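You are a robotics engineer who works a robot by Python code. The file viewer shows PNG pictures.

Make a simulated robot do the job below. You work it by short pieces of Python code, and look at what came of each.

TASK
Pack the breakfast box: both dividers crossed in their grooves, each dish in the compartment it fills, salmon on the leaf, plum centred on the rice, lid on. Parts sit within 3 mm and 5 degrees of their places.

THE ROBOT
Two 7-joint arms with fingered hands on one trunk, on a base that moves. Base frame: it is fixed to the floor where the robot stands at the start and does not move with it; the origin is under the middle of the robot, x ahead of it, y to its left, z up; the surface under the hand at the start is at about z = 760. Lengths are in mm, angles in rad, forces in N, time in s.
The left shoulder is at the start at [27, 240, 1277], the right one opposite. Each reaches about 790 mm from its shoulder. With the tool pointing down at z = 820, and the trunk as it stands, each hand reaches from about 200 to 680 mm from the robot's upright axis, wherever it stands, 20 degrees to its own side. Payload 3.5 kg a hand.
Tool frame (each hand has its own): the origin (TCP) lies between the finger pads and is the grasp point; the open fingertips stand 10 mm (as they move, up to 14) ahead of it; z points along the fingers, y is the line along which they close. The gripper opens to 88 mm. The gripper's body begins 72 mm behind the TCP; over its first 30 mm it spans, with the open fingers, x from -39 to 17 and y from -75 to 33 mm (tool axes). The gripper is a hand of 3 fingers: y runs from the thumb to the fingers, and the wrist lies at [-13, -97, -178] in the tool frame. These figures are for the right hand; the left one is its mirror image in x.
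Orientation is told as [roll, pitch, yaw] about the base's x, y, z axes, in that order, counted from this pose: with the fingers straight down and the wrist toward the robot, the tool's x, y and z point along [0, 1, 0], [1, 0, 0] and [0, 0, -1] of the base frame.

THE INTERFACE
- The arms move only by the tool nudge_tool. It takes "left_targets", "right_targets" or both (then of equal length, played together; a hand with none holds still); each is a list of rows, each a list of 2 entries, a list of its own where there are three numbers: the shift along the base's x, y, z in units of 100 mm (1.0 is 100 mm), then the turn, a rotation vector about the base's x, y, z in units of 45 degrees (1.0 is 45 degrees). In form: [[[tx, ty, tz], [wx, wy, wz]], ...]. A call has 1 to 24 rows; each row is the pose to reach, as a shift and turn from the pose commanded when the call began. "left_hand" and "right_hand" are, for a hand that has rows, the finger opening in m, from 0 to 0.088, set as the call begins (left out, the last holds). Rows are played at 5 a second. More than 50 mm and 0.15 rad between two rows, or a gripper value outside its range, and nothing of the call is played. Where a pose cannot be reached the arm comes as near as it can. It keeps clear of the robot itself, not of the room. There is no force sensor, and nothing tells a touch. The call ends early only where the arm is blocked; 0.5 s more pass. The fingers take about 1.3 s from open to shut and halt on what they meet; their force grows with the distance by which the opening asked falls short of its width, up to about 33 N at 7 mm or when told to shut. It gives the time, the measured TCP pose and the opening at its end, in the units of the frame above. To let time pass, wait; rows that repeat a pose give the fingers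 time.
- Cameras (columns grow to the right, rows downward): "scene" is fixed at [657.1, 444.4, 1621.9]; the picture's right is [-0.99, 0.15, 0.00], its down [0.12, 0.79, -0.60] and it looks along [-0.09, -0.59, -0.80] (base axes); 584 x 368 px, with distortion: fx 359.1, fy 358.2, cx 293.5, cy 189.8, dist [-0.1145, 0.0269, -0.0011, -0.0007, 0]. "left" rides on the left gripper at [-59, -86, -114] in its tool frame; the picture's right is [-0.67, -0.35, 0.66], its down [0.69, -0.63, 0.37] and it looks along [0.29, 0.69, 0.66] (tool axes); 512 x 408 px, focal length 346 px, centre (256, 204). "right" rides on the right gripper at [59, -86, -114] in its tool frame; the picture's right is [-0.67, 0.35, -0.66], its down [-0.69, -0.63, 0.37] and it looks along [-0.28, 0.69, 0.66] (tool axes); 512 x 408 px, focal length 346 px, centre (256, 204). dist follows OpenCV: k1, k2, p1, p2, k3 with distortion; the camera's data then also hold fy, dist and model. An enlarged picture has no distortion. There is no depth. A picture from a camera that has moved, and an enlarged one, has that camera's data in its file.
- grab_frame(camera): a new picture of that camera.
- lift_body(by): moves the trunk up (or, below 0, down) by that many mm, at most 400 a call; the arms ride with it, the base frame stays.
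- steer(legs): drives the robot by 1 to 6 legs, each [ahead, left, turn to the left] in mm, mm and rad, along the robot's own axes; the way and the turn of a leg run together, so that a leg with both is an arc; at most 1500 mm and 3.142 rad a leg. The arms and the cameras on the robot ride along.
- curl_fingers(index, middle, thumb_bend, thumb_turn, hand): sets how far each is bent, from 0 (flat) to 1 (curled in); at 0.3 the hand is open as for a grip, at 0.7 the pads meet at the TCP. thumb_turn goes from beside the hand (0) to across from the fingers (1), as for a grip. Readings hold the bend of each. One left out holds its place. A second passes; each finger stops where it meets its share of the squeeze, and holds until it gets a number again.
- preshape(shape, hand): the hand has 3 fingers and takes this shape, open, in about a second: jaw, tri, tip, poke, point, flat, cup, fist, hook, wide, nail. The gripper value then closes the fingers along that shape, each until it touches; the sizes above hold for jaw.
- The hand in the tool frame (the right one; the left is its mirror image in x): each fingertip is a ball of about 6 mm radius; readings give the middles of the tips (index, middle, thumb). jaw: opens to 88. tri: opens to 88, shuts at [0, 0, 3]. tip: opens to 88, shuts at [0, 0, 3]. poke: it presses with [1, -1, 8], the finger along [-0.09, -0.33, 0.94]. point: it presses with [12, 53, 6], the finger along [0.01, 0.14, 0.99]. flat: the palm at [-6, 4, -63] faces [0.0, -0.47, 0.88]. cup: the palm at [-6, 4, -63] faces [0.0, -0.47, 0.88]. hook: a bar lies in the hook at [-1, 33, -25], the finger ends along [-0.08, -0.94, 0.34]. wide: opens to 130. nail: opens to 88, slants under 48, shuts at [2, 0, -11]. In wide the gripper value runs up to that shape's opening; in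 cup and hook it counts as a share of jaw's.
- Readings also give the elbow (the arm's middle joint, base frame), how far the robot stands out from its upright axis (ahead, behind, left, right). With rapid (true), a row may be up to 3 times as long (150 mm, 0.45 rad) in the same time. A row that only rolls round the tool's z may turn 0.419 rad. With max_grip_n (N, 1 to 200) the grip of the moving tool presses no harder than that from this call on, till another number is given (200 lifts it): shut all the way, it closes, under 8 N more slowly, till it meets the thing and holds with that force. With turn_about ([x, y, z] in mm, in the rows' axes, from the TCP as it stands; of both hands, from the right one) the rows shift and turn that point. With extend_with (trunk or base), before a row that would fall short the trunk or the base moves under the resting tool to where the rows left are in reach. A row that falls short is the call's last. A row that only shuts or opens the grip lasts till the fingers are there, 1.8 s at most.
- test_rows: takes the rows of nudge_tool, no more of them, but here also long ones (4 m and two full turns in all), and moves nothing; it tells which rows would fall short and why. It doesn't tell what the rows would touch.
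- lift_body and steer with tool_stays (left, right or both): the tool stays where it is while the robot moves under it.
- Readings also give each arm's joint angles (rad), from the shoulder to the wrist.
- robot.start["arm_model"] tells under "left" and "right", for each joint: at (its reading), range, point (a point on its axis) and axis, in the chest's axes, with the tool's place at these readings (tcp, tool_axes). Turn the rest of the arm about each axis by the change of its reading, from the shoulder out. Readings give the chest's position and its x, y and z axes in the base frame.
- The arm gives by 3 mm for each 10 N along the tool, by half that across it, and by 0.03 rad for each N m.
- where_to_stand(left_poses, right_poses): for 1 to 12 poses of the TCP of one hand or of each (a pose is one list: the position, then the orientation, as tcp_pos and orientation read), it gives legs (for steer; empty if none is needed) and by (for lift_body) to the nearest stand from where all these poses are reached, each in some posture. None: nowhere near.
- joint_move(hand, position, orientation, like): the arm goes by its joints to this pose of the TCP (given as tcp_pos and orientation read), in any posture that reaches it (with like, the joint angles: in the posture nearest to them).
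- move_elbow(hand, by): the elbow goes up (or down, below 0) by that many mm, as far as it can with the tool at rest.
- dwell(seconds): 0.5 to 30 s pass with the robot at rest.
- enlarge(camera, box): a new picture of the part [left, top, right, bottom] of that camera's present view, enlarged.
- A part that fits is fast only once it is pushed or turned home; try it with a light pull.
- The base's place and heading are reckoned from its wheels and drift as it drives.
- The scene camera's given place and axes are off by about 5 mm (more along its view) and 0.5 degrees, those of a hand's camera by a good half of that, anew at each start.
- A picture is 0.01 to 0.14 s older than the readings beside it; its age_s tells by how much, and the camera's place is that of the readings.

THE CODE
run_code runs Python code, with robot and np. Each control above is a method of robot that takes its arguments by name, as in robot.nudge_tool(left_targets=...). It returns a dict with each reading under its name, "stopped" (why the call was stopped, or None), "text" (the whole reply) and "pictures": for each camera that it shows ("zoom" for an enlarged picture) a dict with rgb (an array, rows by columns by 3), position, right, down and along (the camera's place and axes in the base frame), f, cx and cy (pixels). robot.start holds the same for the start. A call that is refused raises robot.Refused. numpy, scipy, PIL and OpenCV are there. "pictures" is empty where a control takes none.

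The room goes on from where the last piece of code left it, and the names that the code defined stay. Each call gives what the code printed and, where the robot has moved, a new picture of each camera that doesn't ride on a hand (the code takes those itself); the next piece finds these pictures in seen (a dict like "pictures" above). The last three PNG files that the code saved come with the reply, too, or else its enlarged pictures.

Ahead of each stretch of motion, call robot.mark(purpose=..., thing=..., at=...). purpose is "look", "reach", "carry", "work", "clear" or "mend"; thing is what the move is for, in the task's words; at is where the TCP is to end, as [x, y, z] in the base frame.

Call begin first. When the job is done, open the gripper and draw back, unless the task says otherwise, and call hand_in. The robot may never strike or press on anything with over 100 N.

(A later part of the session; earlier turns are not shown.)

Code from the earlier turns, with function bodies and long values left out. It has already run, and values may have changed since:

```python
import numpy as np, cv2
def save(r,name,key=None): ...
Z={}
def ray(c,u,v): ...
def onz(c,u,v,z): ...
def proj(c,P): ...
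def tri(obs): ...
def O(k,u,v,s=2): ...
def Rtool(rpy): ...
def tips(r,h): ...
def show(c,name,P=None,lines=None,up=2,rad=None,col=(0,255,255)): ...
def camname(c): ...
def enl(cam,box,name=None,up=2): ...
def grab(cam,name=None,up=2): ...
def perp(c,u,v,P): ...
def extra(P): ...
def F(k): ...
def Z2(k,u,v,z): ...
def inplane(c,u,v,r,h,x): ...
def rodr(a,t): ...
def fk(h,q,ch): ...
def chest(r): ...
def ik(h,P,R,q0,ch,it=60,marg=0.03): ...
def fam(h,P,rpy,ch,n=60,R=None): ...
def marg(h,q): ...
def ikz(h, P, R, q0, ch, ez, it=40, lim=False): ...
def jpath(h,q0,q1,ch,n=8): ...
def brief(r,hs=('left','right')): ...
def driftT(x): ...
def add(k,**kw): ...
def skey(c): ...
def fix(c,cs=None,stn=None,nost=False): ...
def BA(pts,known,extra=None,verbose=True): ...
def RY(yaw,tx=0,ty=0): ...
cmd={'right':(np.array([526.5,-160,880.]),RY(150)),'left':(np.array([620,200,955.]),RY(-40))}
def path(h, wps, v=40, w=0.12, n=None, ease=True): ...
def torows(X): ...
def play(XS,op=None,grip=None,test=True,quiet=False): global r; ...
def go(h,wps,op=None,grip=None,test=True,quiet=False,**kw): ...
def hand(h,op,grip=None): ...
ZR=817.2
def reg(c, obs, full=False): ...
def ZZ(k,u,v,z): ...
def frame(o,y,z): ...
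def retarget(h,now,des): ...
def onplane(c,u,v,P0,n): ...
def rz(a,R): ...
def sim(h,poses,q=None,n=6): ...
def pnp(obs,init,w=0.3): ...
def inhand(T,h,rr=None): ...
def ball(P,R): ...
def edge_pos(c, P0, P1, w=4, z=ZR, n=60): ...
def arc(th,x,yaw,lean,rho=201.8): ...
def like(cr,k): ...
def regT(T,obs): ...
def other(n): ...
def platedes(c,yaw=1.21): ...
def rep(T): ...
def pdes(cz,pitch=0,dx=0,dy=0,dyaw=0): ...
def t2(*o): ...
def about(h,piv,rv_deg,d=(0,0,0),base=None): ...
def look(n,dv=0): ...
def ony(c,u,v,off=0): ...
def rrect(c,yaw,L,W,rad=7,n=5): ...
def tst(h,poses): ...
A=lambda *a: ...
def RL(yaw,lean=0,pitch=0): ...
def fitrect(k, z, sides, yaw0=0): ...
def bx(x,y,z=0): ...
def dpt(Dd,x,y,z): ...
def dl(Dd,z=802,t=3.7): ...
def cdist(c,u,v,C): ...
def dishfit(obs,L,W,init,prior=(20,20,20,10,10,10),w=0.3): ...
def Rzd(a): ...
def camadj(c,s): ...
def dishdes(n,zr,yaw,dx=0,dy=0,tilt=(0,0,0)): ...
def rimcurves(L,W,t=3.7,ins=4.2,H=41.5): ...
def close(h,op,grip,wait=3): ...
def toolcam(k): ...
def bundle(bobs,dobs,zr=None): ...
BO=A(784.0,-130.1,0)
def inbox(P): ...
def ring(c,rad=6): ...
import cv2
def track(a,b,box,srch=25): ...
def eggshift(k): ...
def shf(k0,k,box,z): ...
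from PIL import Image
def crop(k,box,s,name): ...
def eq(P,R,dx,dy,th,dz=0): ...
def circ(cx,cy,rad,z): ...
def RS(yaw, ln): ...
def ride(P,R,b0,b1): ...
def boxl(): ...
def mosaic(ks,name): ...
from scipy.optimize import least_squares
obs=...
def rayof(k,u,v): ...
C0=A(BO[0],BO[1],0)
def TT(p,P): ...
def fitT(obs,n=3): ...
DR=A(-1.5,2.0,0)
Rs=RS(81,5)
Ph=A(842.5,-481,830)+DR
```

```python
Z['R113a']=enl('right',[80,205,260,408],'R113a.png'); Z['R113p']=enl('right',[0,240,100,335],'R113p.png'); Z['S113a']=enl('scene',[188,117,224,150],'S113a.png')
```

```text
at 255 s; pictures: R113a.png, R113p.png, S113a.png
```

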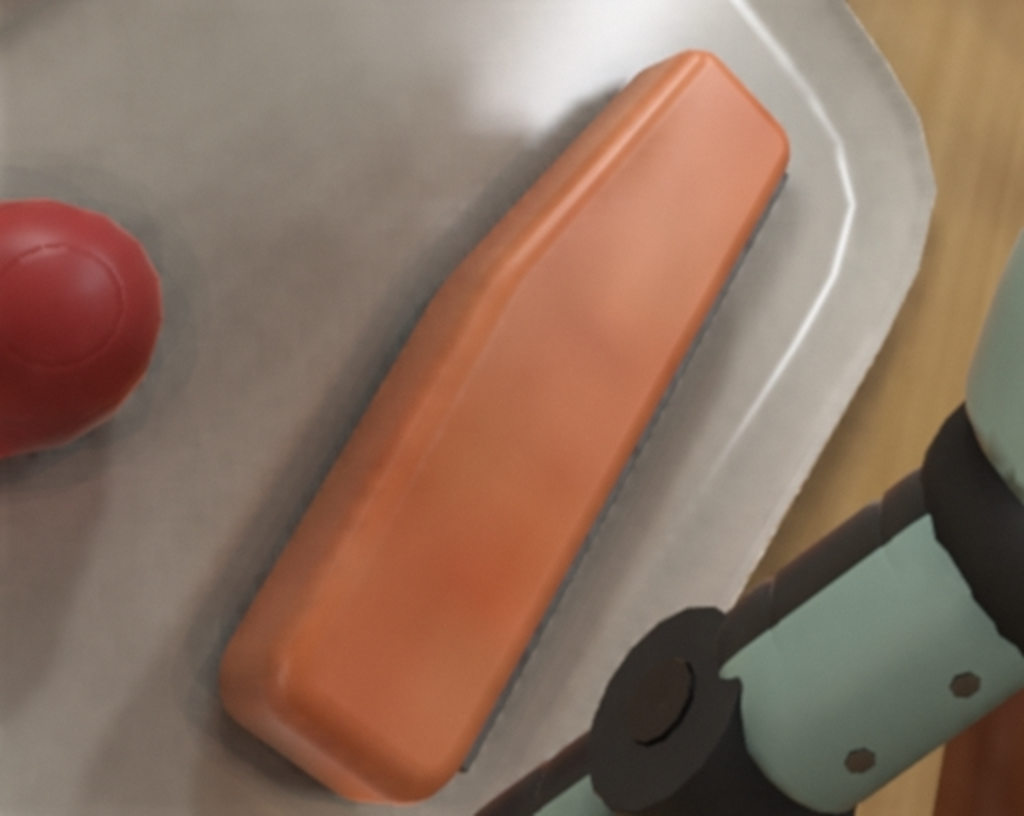

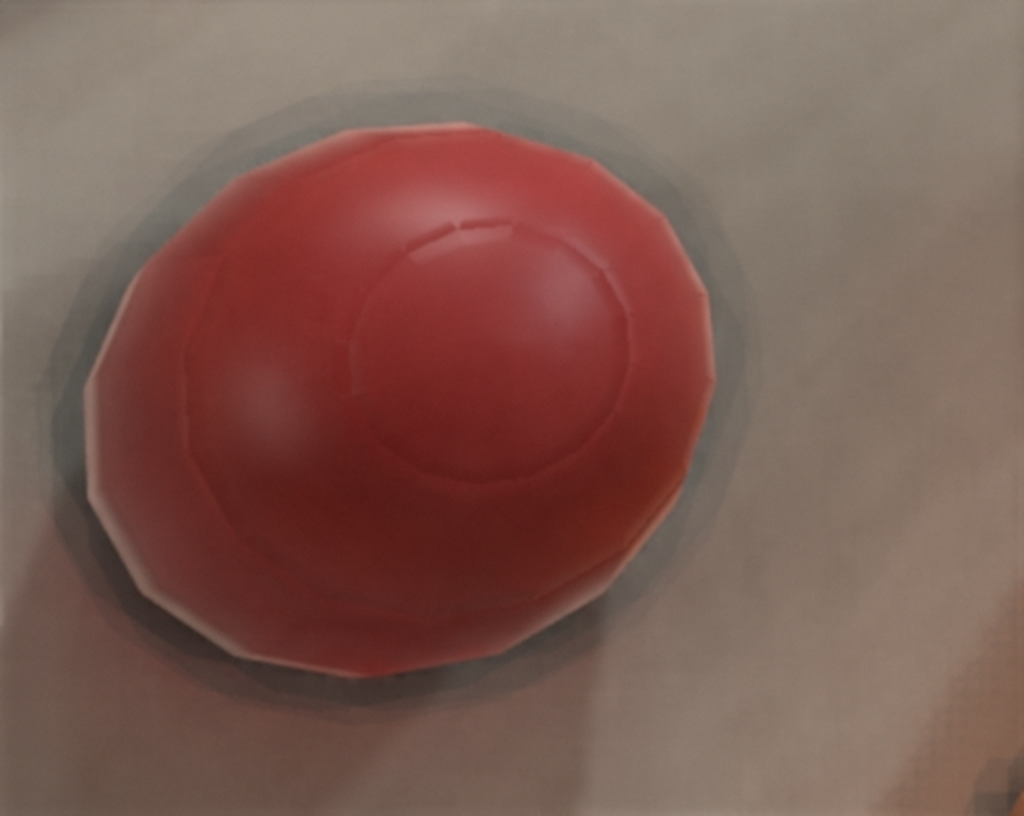

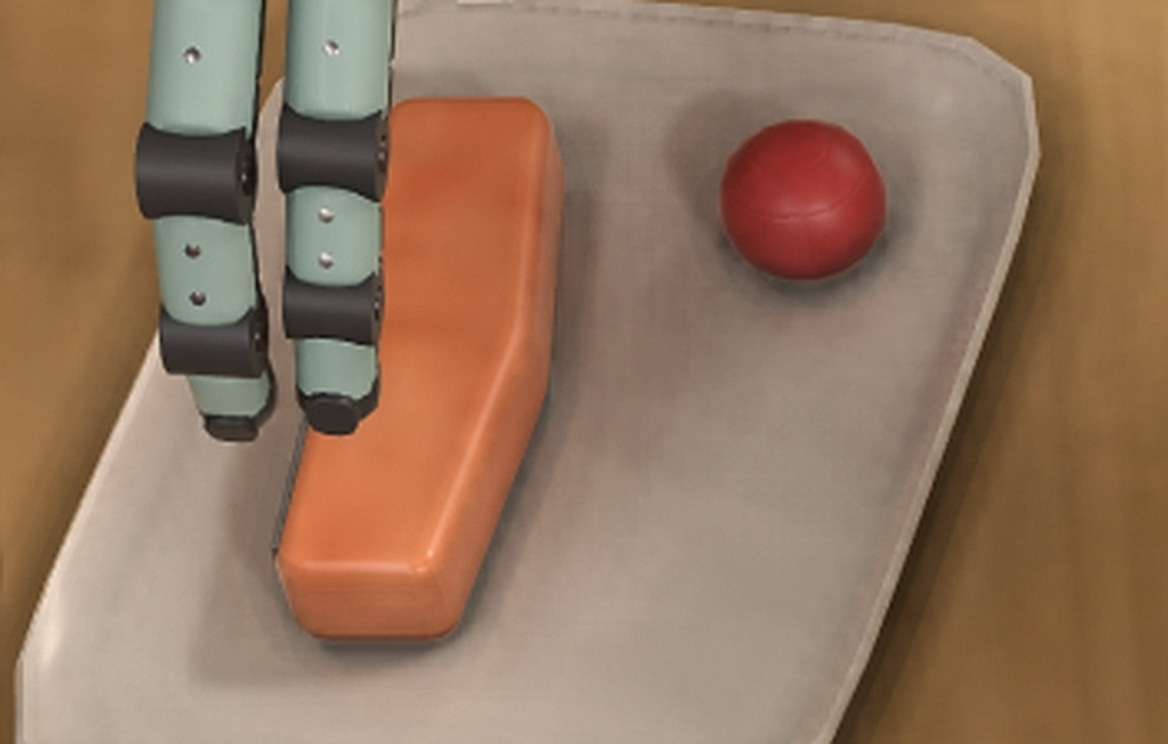

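```python
from scipy.spatial import ConvexHull
def contour(k,mask,seed,excl=None,n=60):
    m=mask.astype(np.uint8); m=cv2.morphologyEx(m,cv2.MORPH_OPEN,np.ones((3,3),np.uint8))
    nn,lab=cv2.connectedComponents(m); m=(lab==lab[seed[1]//2,seed[0]//2]).astype(np.uint8)
    m=cv2.resize(m.astype(np.float32),None,fx=2,fy=2,interpolation=cv2.INTER_LINEAR)>0.5
    cs,_=cv2.findContours(m.astype(np.uint8),cv2.RETR_EXTERNAL,cv2.CHAIN_APPROX_NONE); c=max(cs,key=len)[:,0,:].astype(float)
    H,W=m.shape; c=c[(c[:,0]>3)&(c[:,1]>3)&(c[:,0]<W-4)&(c[:,1]<H-4)]
    if excl: c=c[~excl(c[:,0],c[:,1])]
    return c[np.linspace(0,len(c)-1,n).astype(int)]
def orange(k,t=0.27):
    a=Z[k]['rgb'].astype(float); return (a[...,0]-a[...,1])/(a[...,0]+10)>t
def rays(k,c,off=0):
    a=np.array([ZZ(k,u,v,800.) for u,v in c]); b=np.array([ZZ(k,u,v,700.) for u,v in c]); dd=b-a; dd/=np.linalg.norm(dd,axis=1)[:,None]
    return a-off,dd
def sdist(a,dd,V):
    o=[]
    for ai,di in zip(a,dd):
        e1=np.cross(di,[1,0,0]); e1/=np.linalg.norm(e1); e2=np.cross(di,e1)
        Q=np.c_[(V-ai)@e1,(V-ai)@e2]; H=Q[ConvexHull(Q).vertices]; E=np.roll(H,-1,0)-H
        t=np.clip((-H*E).sum(1)/(E*E).sum(1),0,1); dist=np.linalg.norm(H+t[:,None]*E,axis=1).min()
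        inside=((E[:,0]*(-H[:,1])-E[:,1]*(-H[:,0]))>0).all()
        o.append(-dist if inside else dist)
    return np.array(o)
def salV(g):
    L,e,w,yb,H,rho=g   # core sizes; origin = middle of the bounding box
    xy=[(w/2,L/2),(w/2,-L/2),(w/2-e,-L/2),(-w/2,yb),(w/2-e,L/2)]
    return np.array([(x,y,z) for x,y in xy for z in (-H/2,H/2)])
cs={'R113a':contour('R113a',orange('R113a',0.22),(520,480)),
    'S113a':contour('S113a',orange('S113a',0.25),(430,450),lambda u,v:(u<402)&(v<445),40),
    'S107p':contour('S107p',orange('S107p',0.25),(450,350),lambda u,v:(u>492),30)}
RY_={k:rays(k,c,DR if k[0]=='R' else 0) for k,c in cs.items()}
def res(p):
    V=salV(p[4:10])@Rzd(p[3]).T+p[:3]
    return np.concatenate([sdist(*RY_[k],V)-p[9] for k in cs])
s=least_squares(res,[842,-481,775,-9,93,17,24,0,11,3],loss='soft_l1',f_scale=0.3)
SG=s.x[4:10].copy(); SP=s.x[:4].copy(); print(s.x.round(2), np.abs(res(s.x)).mean().round(2), np.abs(res(s.x)).max().round(2))
cp={'R113p':contour('R113p',orange('R113p',0.3),(400,400),n=40),'S113a':contour('S113a',orange('S113a',0.3),(805,200),n=30)}
RP={k:rays(k,c,DR if k[0]=='R' else 0) for k,c in cp.items()}
def resp(p):
    S=np.array([1,1,p[3]/p[4]]); o=[]
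    for a,dd in RP.values():
        e=(a-p[:3])*S; d2=dd*S; d2/=np.linalg.norm(d2,axis=1)[:,None]
        o.append(np.linalg.norm(np.cross(e,d2),axis=1)-p[3])
    return np.concatenate(o)
s2=least_squares(resp,[786,-509,776,12,11]); print(s2.x.round(2),np.abs(resp(s2.x)).mean().round(2)); PL=s2.x.copy()
```

```text
[ 843.98 -482.84  775.08   -8.47   92.04   14.3    18.74    0.46    9.76
    5.59] 0.72 2.17
[ 788.36 -509.85  775.     12.7    11.99] 0.61
at 255 s; pictures: none, as the robot has not moved
```

```python
from PIL import ImageDraw
def dots(k,c,name,rr=None):
    im=Image.fromarray(Z[k]['rgb']); im=im.resize((im.width*2,im.height*2),Image.LANCZOS); D=ImageDraw.Draw(im)
    for i,(u,v) in enumerate(c):
        D.ellipse([u-3,v-3,u+3,v+3],outline=(0,255,255))
        if rr is not None: D.text((u+5,v),'%.1f'%rr[i],fill=(0,0,255))
    im.save(name)
rr=res(s.x); dots('R113a',cs['R113a'],'o1.png',rr[:60]); dots('S113a',np.r_[cs['S113a'],cp['S113a']],'o2.png',np.r_[rr[60:100],resp(PL)[40:]]); dots('R113p',cp['R113p'],'o3.png',resp(PL)[:40])
```

```text
at 255 s; pictures: o1.png, o2.png, o3.png
```

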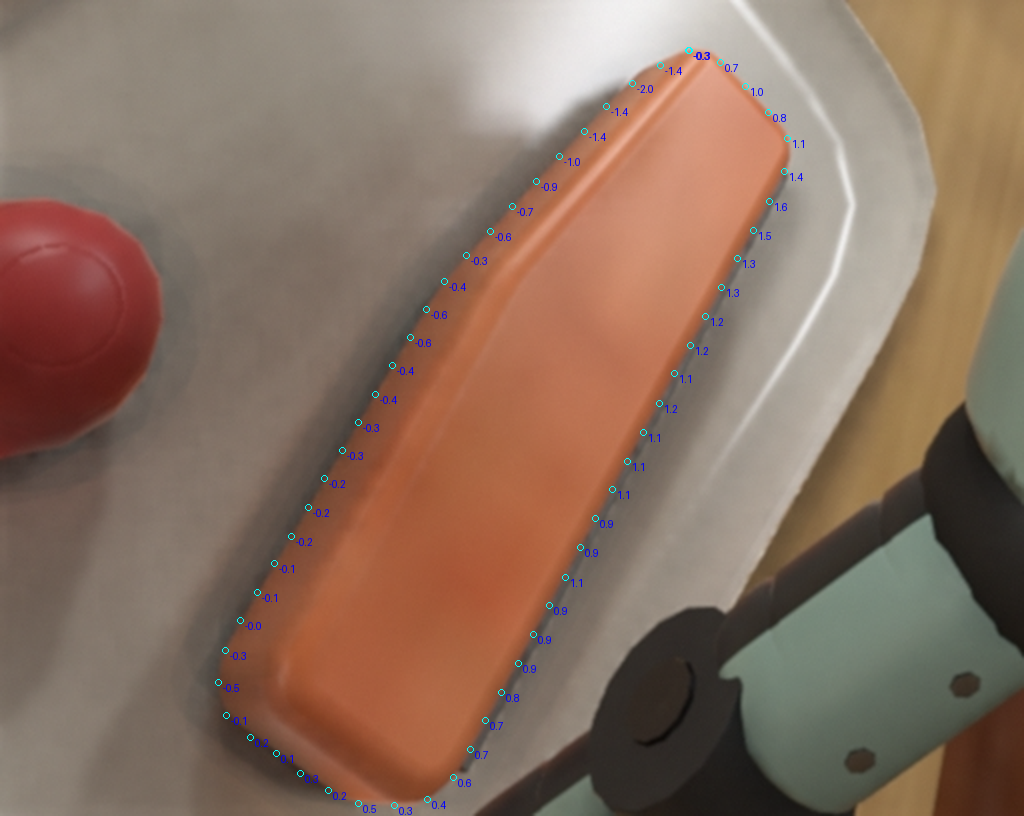

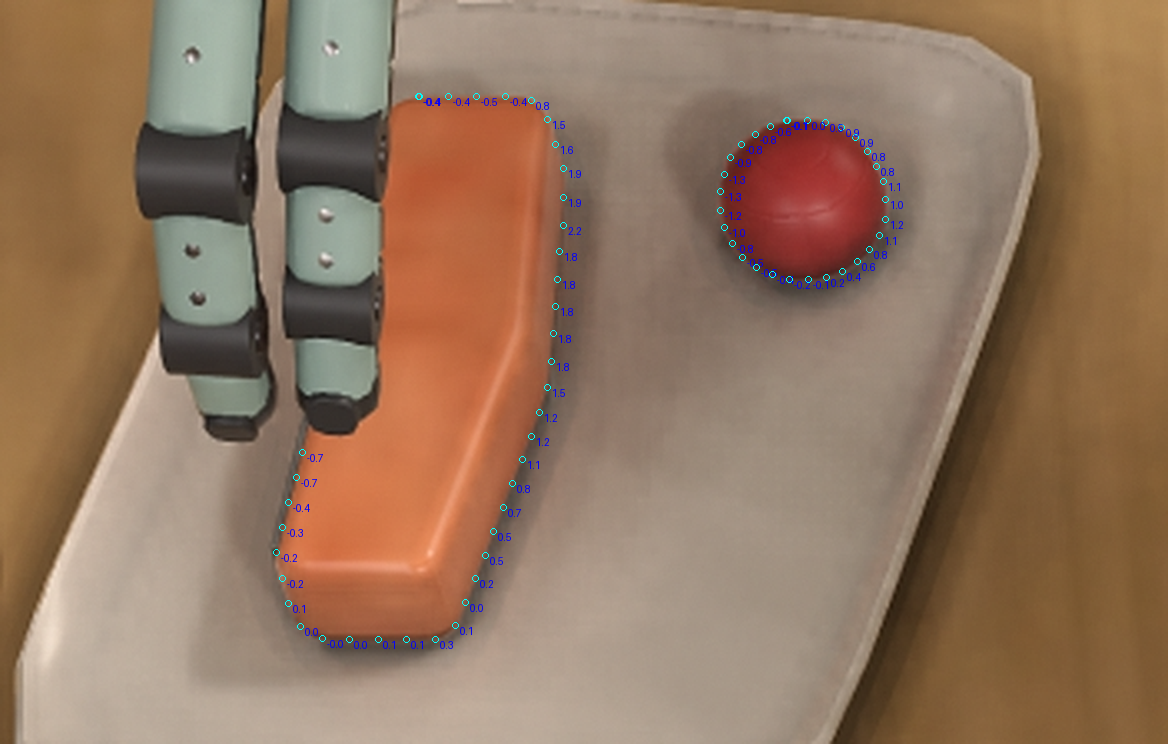

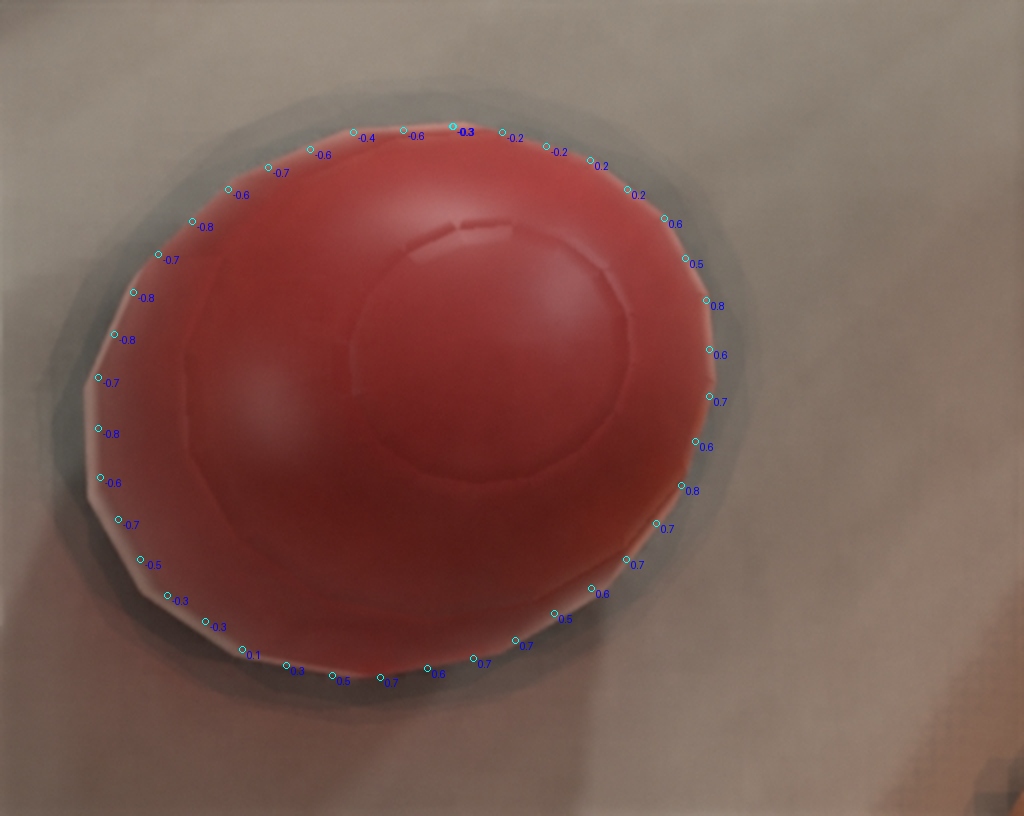

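```python
def salV(g):
    L,e1,e2,w,yb,H,rho=g
    xy=[(w/2,L/2),(w/2,-L/2),(w/2-e2,-L/2),(-w/2,yb),(w/2-e1,L/2)]
    return np.array([(x,y,z) for x,y in xy for z in (-H/2,H/2)])
def res2(p):
    V=salV(p[4:11])@Rzd(p[3]).T+p[:3]; o=[]
    for k in cs:
        a,dd=RY_[k]; o.append(sdist(a-(A(p[11],0,0) if k[0]=='R' else 0),dd,V)-p[10])
    q=p[12:]; S=np.array([1,1,q[3]/q[4]])
    for k,(a,dd) in RP.items():
        e=(a-(A(p[11],0,0) if k[0]=='R' else 0)-q[:3])*S; d2=dd*S; d2/=np.linalg.norm(d2,axis=1)[:,None]
        o.append(np.linalg.norm(np.cross(e,d2),axis=1)-q[3])
    return np.concatenate(o)
s=least_squares(res2,[843,-482,775,-9,95,17,19,24,0,12,3,2,787,-510,775,12.5,12],loss='soft_l1',f_scale=0.3)
print(s.x.round(2), np.abs(res2(s.x)).mean().round(2), np.abs(res2(s.x)).max().round(2))
SP=s.x[:4].copy(); SG=s.x[4:11].copy(); PL=s.x[12:].copy(); DRs=DR+A(s.x[11],0,0); print(DRs)
```

```text
[ 842.83 -482.28  775.21   -8.99   91.5    12.82   13.78   18.27    0.21
    6.93    6.72    2.09  787.16 -509.75  774.94   12.73   11.82] 0.13 0.53
[0.58734914 2.         0.        ]
at 255 s; pictures: none, as the robot has not moved
```

```python
for rho in [3,4,5]:
    f=lambda p: res2(np.r_[p[:10],rho,p[10:]])
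    x0=np.delete(s.x,10); t=least_squares(f,x0,loss='soft_l1',f_scale=0.3); p=t.x
    print(rho,p[:4].round(2),'L',(p[4]+2*rho).round(1),'ends',(p[5:7]+2*rho).round(1),'W',(p[7]+2*rho).round(1),'H',(p[9]+2*rho).round(1),'off',p[10].round(2),np.abs(f(p)).mean().round(3))
    if rho==4: SP=p[:4].copy(); SG=np.r_[p[4:10],rho]
# plate floor edge (bright line) in R113 -> salmon frame
for u,v in [(345,292),(420,370),(480,445),(510,510),(470,590),(10,795),(160,392)]:
    print((Rzd(-SP[3])@(ZZ('R113',u,v,765.5)-DRs-SP[:3])).round(0))
```

```text
3 [ 842.74 -482.41  775.14   -9.01] L 102.8 ends [24.4 25.4] W 30.4 H 17.9 off 2.03 0.163
4 [ 842.76 -482.38  775.15   -9.  ] L 103.3 ends [24.9 25.9] W 30.7 H 18.6 off 2.04 0.151
5 [ 842.78 -482.34  775.18   -9.  ] L 103.8 ends [25.4 26.3] W 31.1 H 19.3 off 2.06 0.141
[-55.  79. -10.]
[-19.  81. -10.]
[ 16.  78. -10.]
[ 40.  67. -10.]
[ 39.  31. -10.]
[-33. -72. -10.]
[-69.   8. -10.]
at 255 s; pictures: none, as the robot has not moved
```

```python
Pg=A(843.9,-480.5,775.8)
robot.mark(purpose='reach',thing='salmon',at=[float(v) for v in Pg])
Rs2=Rzd(-0.3)@Rs
r=go('right',[(Pg+A(1.0,-1.0,25),Rs2,20),(Pg+A(1.0,-1.0,0),Rs2,12)])
def insal(P,off=DRs): return (Rzd(-SP[3])@(P-off-SP[:3])).round(1)
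print([insal(t) for t in tips(r,'right')])
Z['R114']=grab('right','R114.png'); Z['S114']=enl('scene',[184,112,228,152],'S114.png')
```

```text
t 255.9 stopped None ["right joints allow a turn about the tool's z of: [0.698, 0.0]"]
right [843.9, -481.3, 774.5] [-4.8 -0.2 81. ] open 119.1 q [1.009, 0.984, -0.934, 0.648, 2.456, -1.23, -1.171] elbow [549.2, -608.2, 1039.2] tips [[5.1, 64.3, -7.6], [-9.4, 64.6, -7.3], [0.0, -65.0, -7.0]]
chest [141.1, -306.8, 1135.2] [0.9104, 0.3825, -0.158] [121.5, -312.2, 0.392]
right cmd [ 844.9 -481.5  775.8] err [-1.   0.2 -1.3] [0.2  0.16 0.26]
[array([-5. , 63.5,  6.7]), array([ 9.5, 63.7,  7.6]), array([  0.1, -65.8,   6.1])]
at 256 s; pictures: scene, R114.png, S114.png
```

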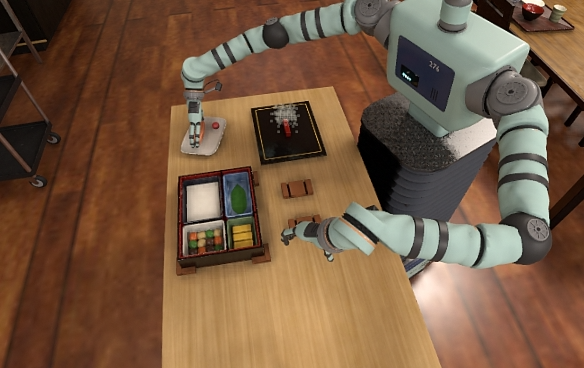

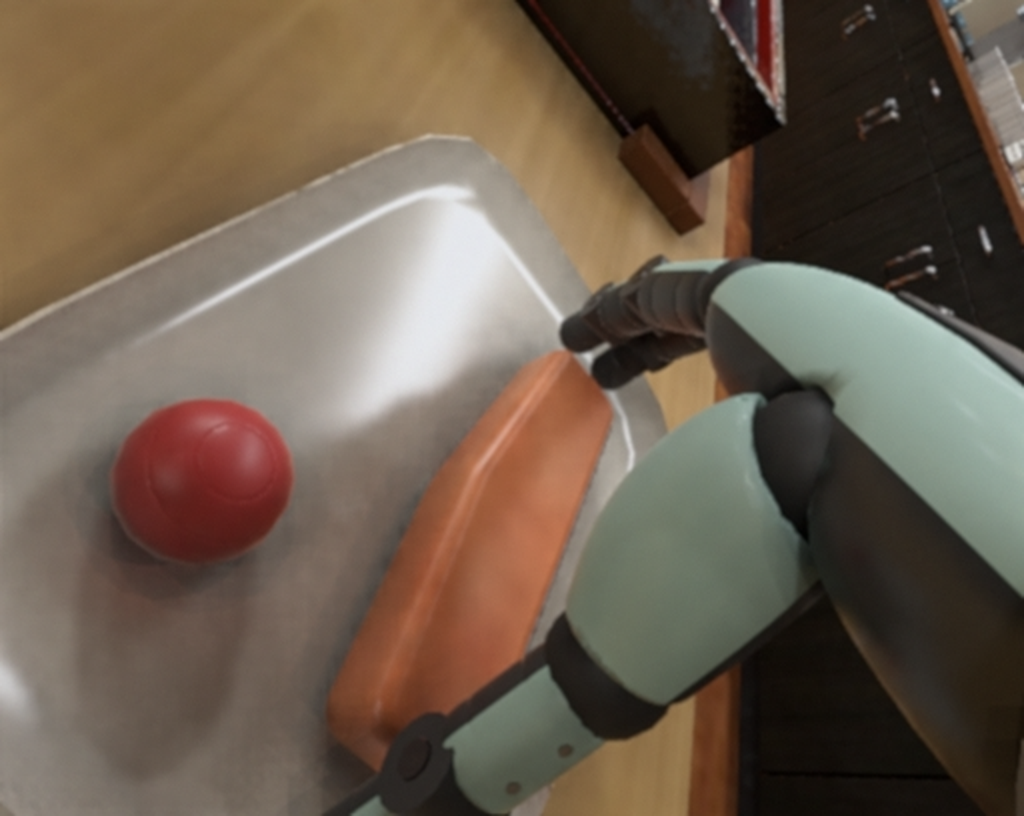

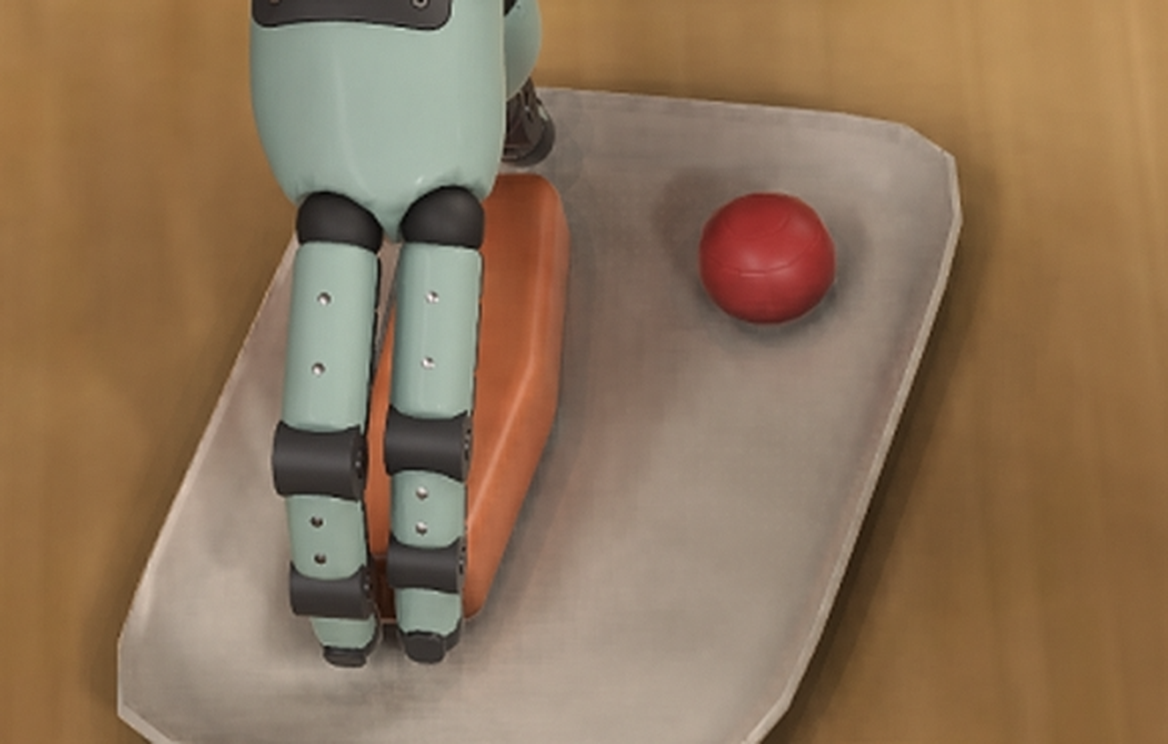

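```python
close('right',88,13,wait=5)
print([insal(t) for t in tips(r,'right')])
Z['R115']=grab('right','R115.png')
robot.mark(purpose='carry',thing='salmon',at=[725,-179,787])
P,R=cmd['right']
r=go('right',[(P+A(0,0,14),R,6)])
Z['R116']=grab('right','R116.png'); Z['S116']=enl('scene',[184,112,228,152],'S116.png')
```

```text
t 257.9 stopped None ["right joints allow a turn about the tool's z of: [0.698, 0.0]"]
right [843.6, -481.6, 777.0] [-5.  -0.5 80.9] open 92.9 q [1.012, 0.983, -0.93, 0.642, 2.459, -1.234, -1.173] elbow [550.4, -608.3, 1044.5] tips [[5.6, 51.1, 0.5], [-10.3, 50.4, 3.1], [0.8, -49.2, 0.5]]
chest [140.9, -305.8, 1135.5] [0.9105, 0.3824, -0.1574] [121.5, -312.2, 0.392]
right cmd [ 844.9 -481.5  775.8] err [-1.3 -0.1  1.2] [ 0.45 -0.06  0.2 ]
[array([-5. , 50. ,  1.3]), array([11.1, 49.2,  0.1]), array([ -0.4, -50.4,   0.9])]
t 258.9 stopped None ["right joints allow a turn about the tool's z of: [0.698, -0.175]"]
right [844.8, -481.5, 788.5] [-4.7 -0.2 81. ] open 78.3 q [1.012, 1.023, -0.934, 0.716, 2.443, -1.225, -1.124] elbow [548.5, -615.3, 1052.1] tips [[5.4, 47.9, 2.8], [-8.5, 45.8, 4.8], [-0.4, -47.8, 0.9]]
chest [141.4, -305.5, 1136.2] [0.9103, 0.3824, -0.1582] [121.5, -312.2, 0.392]
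right cmd [ 844.9 -481.5  789.8] err [-0.1  0.  -1.3] [0.22 0.27 0.26]
at 259 s; pictures: scene, R115.png, R116.png, S116.png
```

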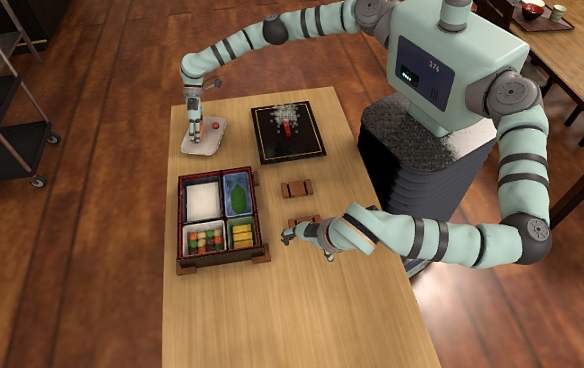

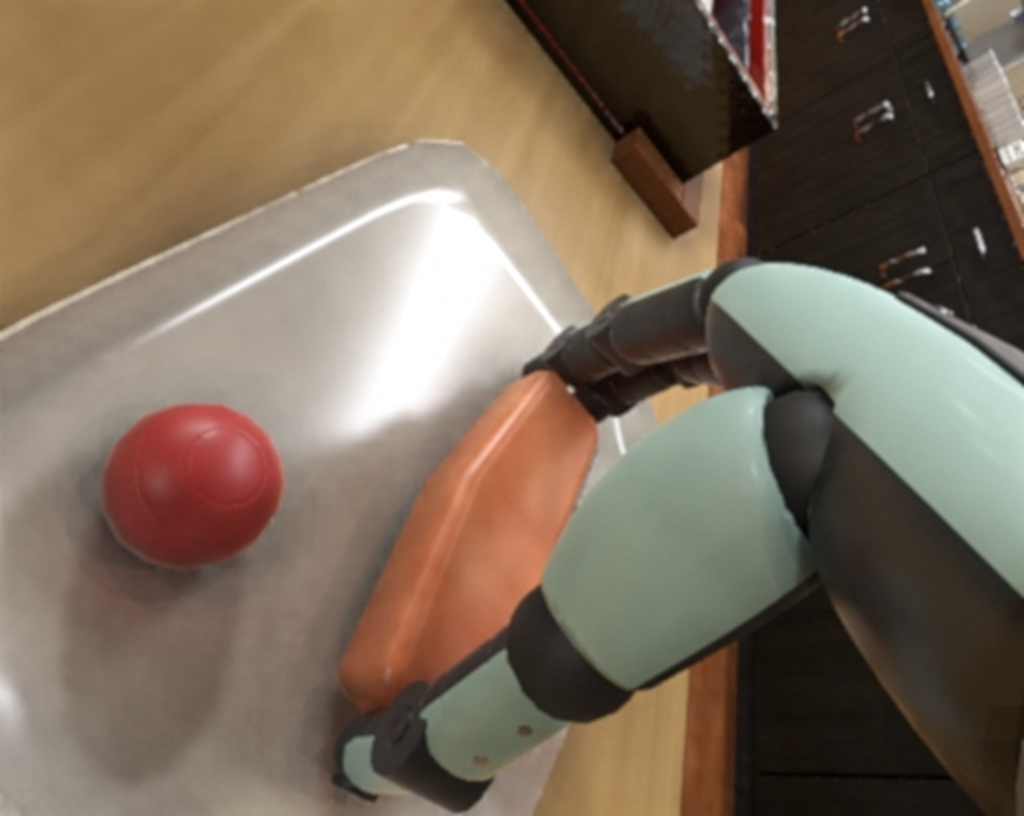

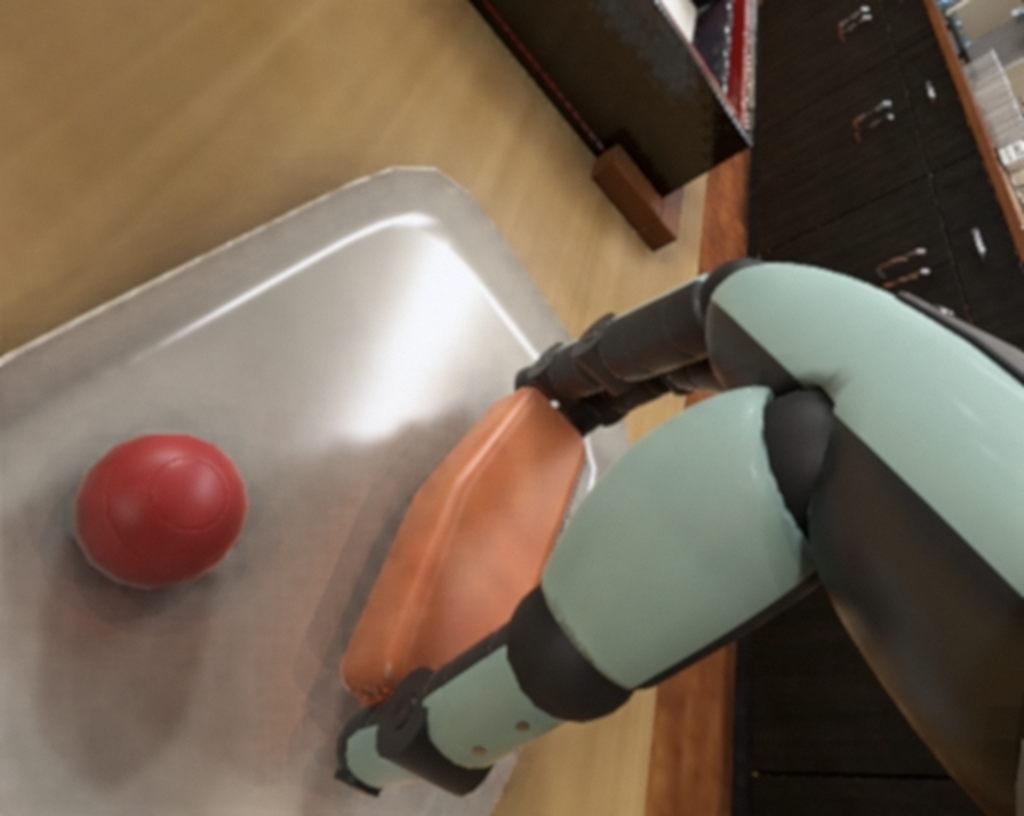

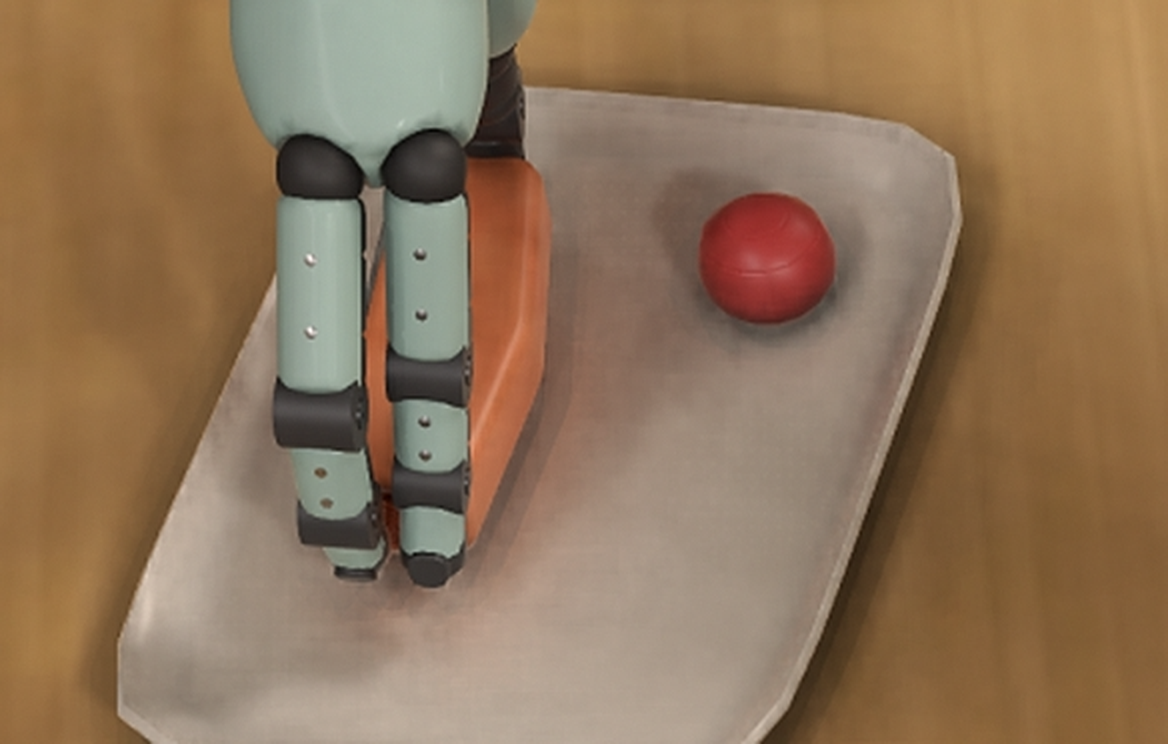

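```python
P,R=cmd['right']
r=go('right',[(P+A(0,0,4),R,1.0)],grip=5)
Z['R117']=grab('right','R117.png'); Z['S117']=enl('scene',[184,112,228,152],'S117.png')
```

```text
t 260.2 stopped None ["right joints allow a turn about the tool's z of: [0.698, -0.175]"]
right [844.6, -481.2, 794.5] [-5.  -0.3 81. ] open 79.2 q [1.014, 1.035, -0.93, 0.728, 2.447, -1.234, -1.114] elbow [549.0, -613.3, 1056.8] tips [[4.8, 44.3, 4.5], [-9.1, 44.2, 4.4], [0.1, -47.5, 2.0]]
chest [139.2, -304.6, 1135.7] [0.9104, 0.3824, -0.1576] [121.5, -312.2, 0.392]
right cmd [ 844.9 -481.5  793.8] err [-0.3  0.3  0.7] [ 0.29 -0.03  0.32]
at 260 s; pictures: scene, R117.png, S117.png
```

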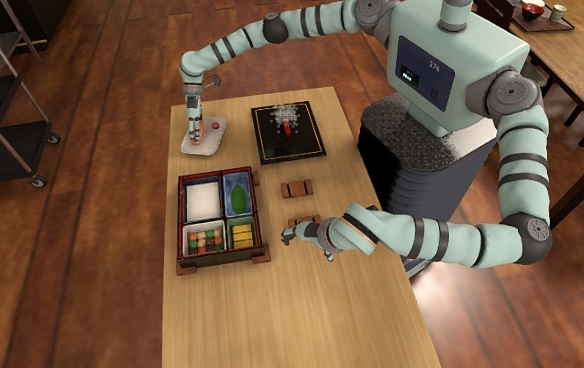

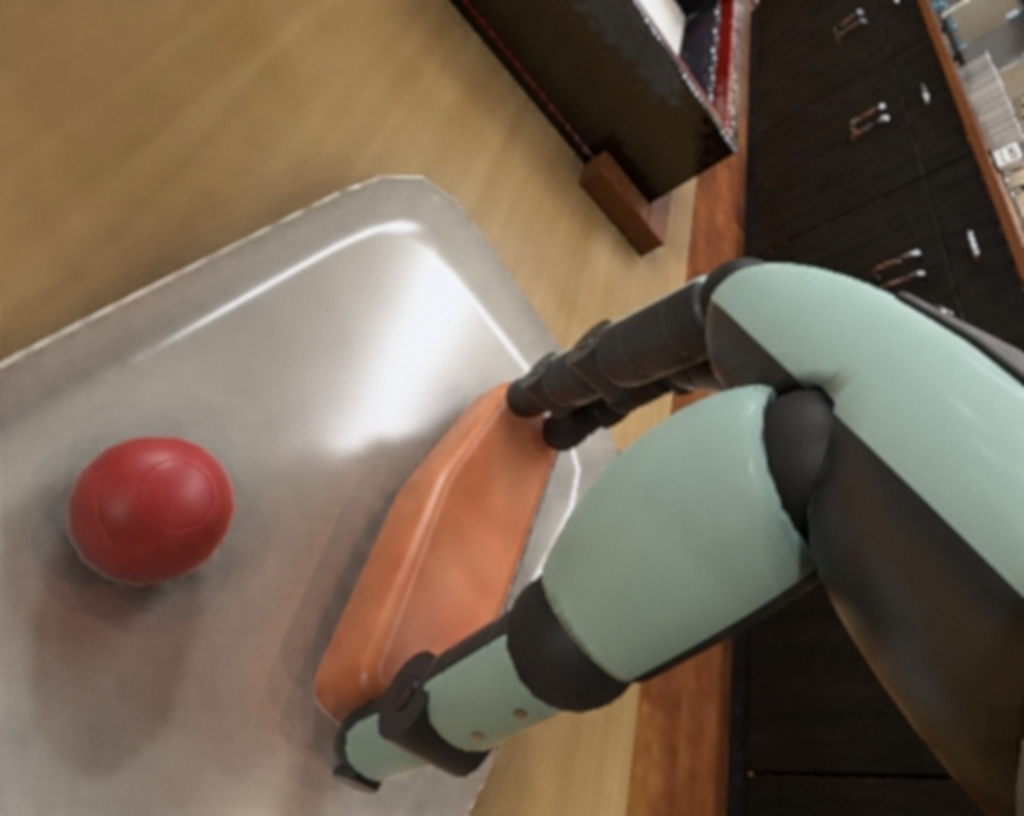

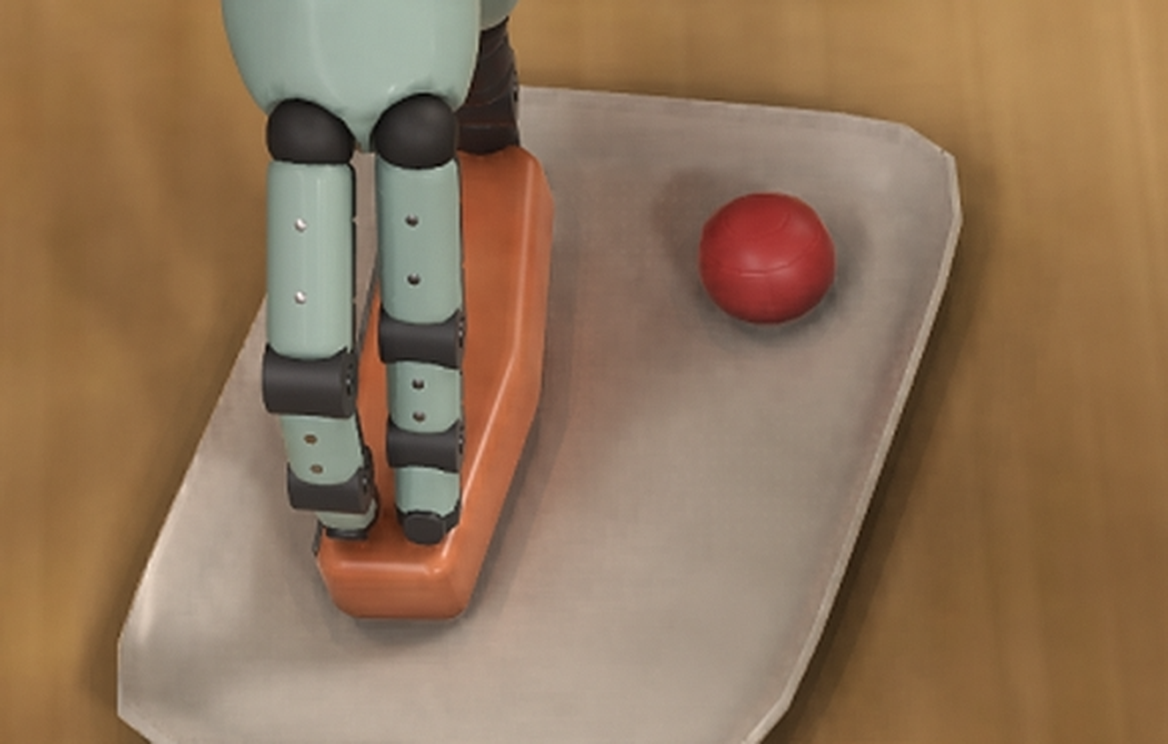

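```python
Z['R117a']=enl('right',[130,160,330,408],'R117a.png')
crop('R115',(300,300,700,816),1.7,'c1.png'); crop('R116',(300,300,700,816),1.7,'c2.png')
print(r['right_bend'])
```

```text
[0.34, 0.35, 0.35, 0.97]
at 260 s; pictures: R117a.png, c1.png, c2.png
```

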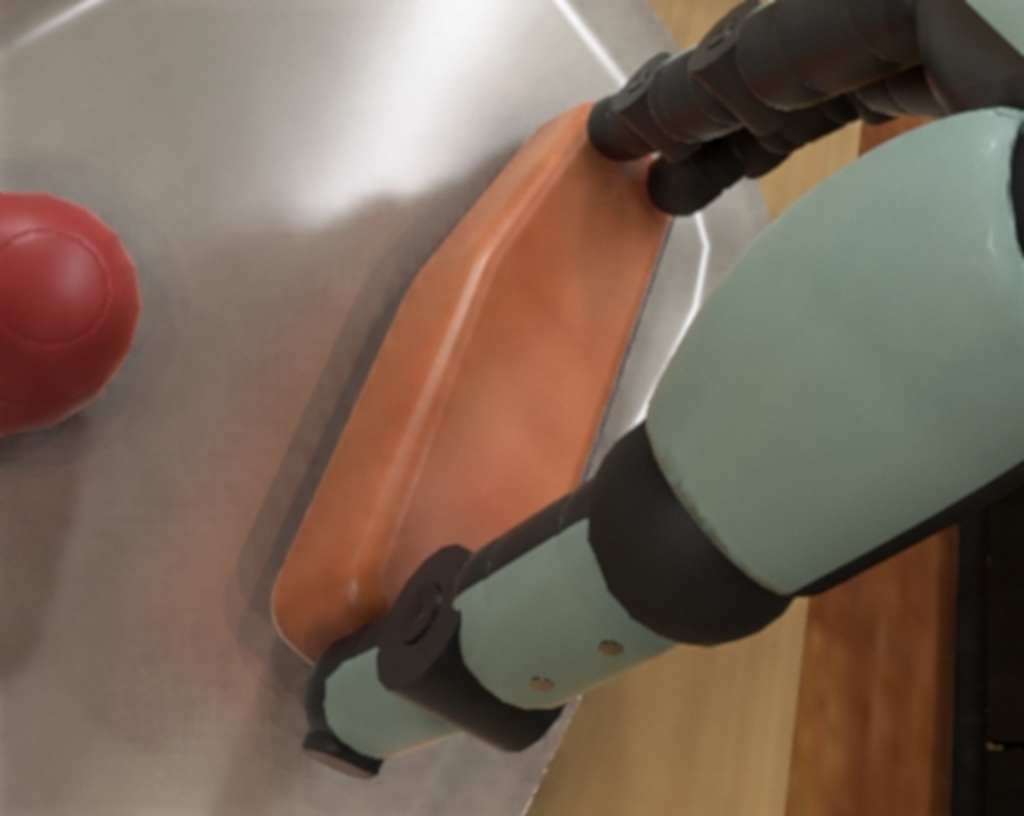

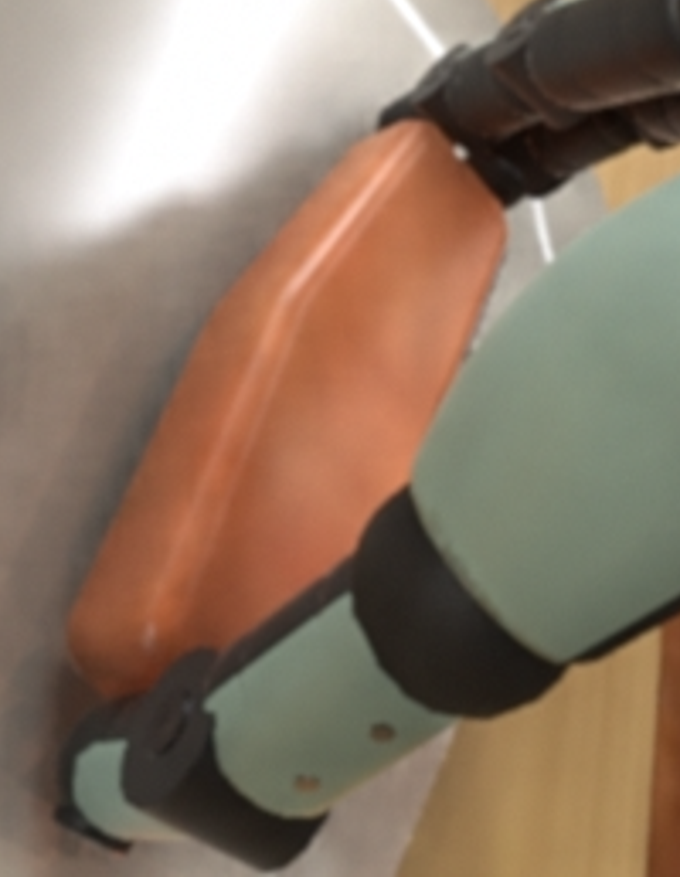

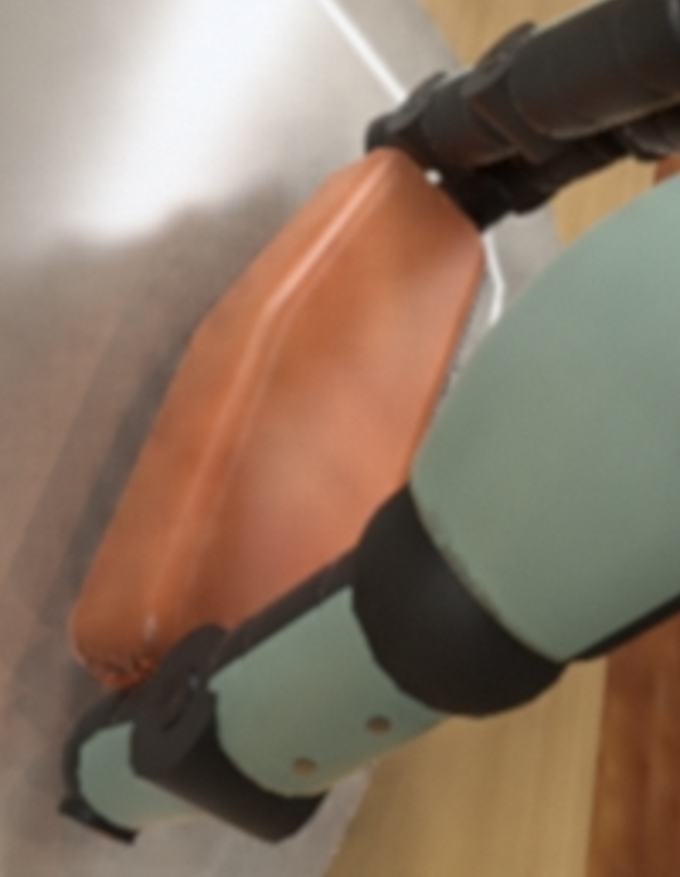

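```python
P,R=cmd['right']
robot.mark(purpose='mend',thing='salmon',at=[float(v) for v in P-A(0,0,2)])
r=go('right',[(P-A(0,0,2),R,0.7)],op=119,grip=4)
Z['R118']=grab('right','R118.png'); Z['S118']=enl('scene',[184,112,228,152],'S118.png'); Z['R118a']=enl('right',[130,160,330,408],'R118a.png')
```

```text
t 261.7 stopped None ["right joints allow a turn about the tool's z of: [0.698, -0.175]"]
right [843.7, -481.0, 790.5] [-4.8 -0.2 80.8] open 121.6 q [1.011, 1.031, -0.93, 0.728, 2.442, -1.227, -1.115] elbow [546.5, -619.8, 1050.9] tips [[5.1, 64.1, -7.7], [-9.8, 66.4, -6.2], [-0.3, -66.0, -8.3]]
chest [139.7, -304.6, 1135.6] [0.9104, 0.3824, -0.1581] [121.5, -312.2, 0.392]
right cmd [ 844.9 -481.5  791.8] err [-1.2  0.5 -1.3] [0.21 0.21 0.14]
at 262 s; pictures: scene, R118.png, S118.png, R118a.png
```

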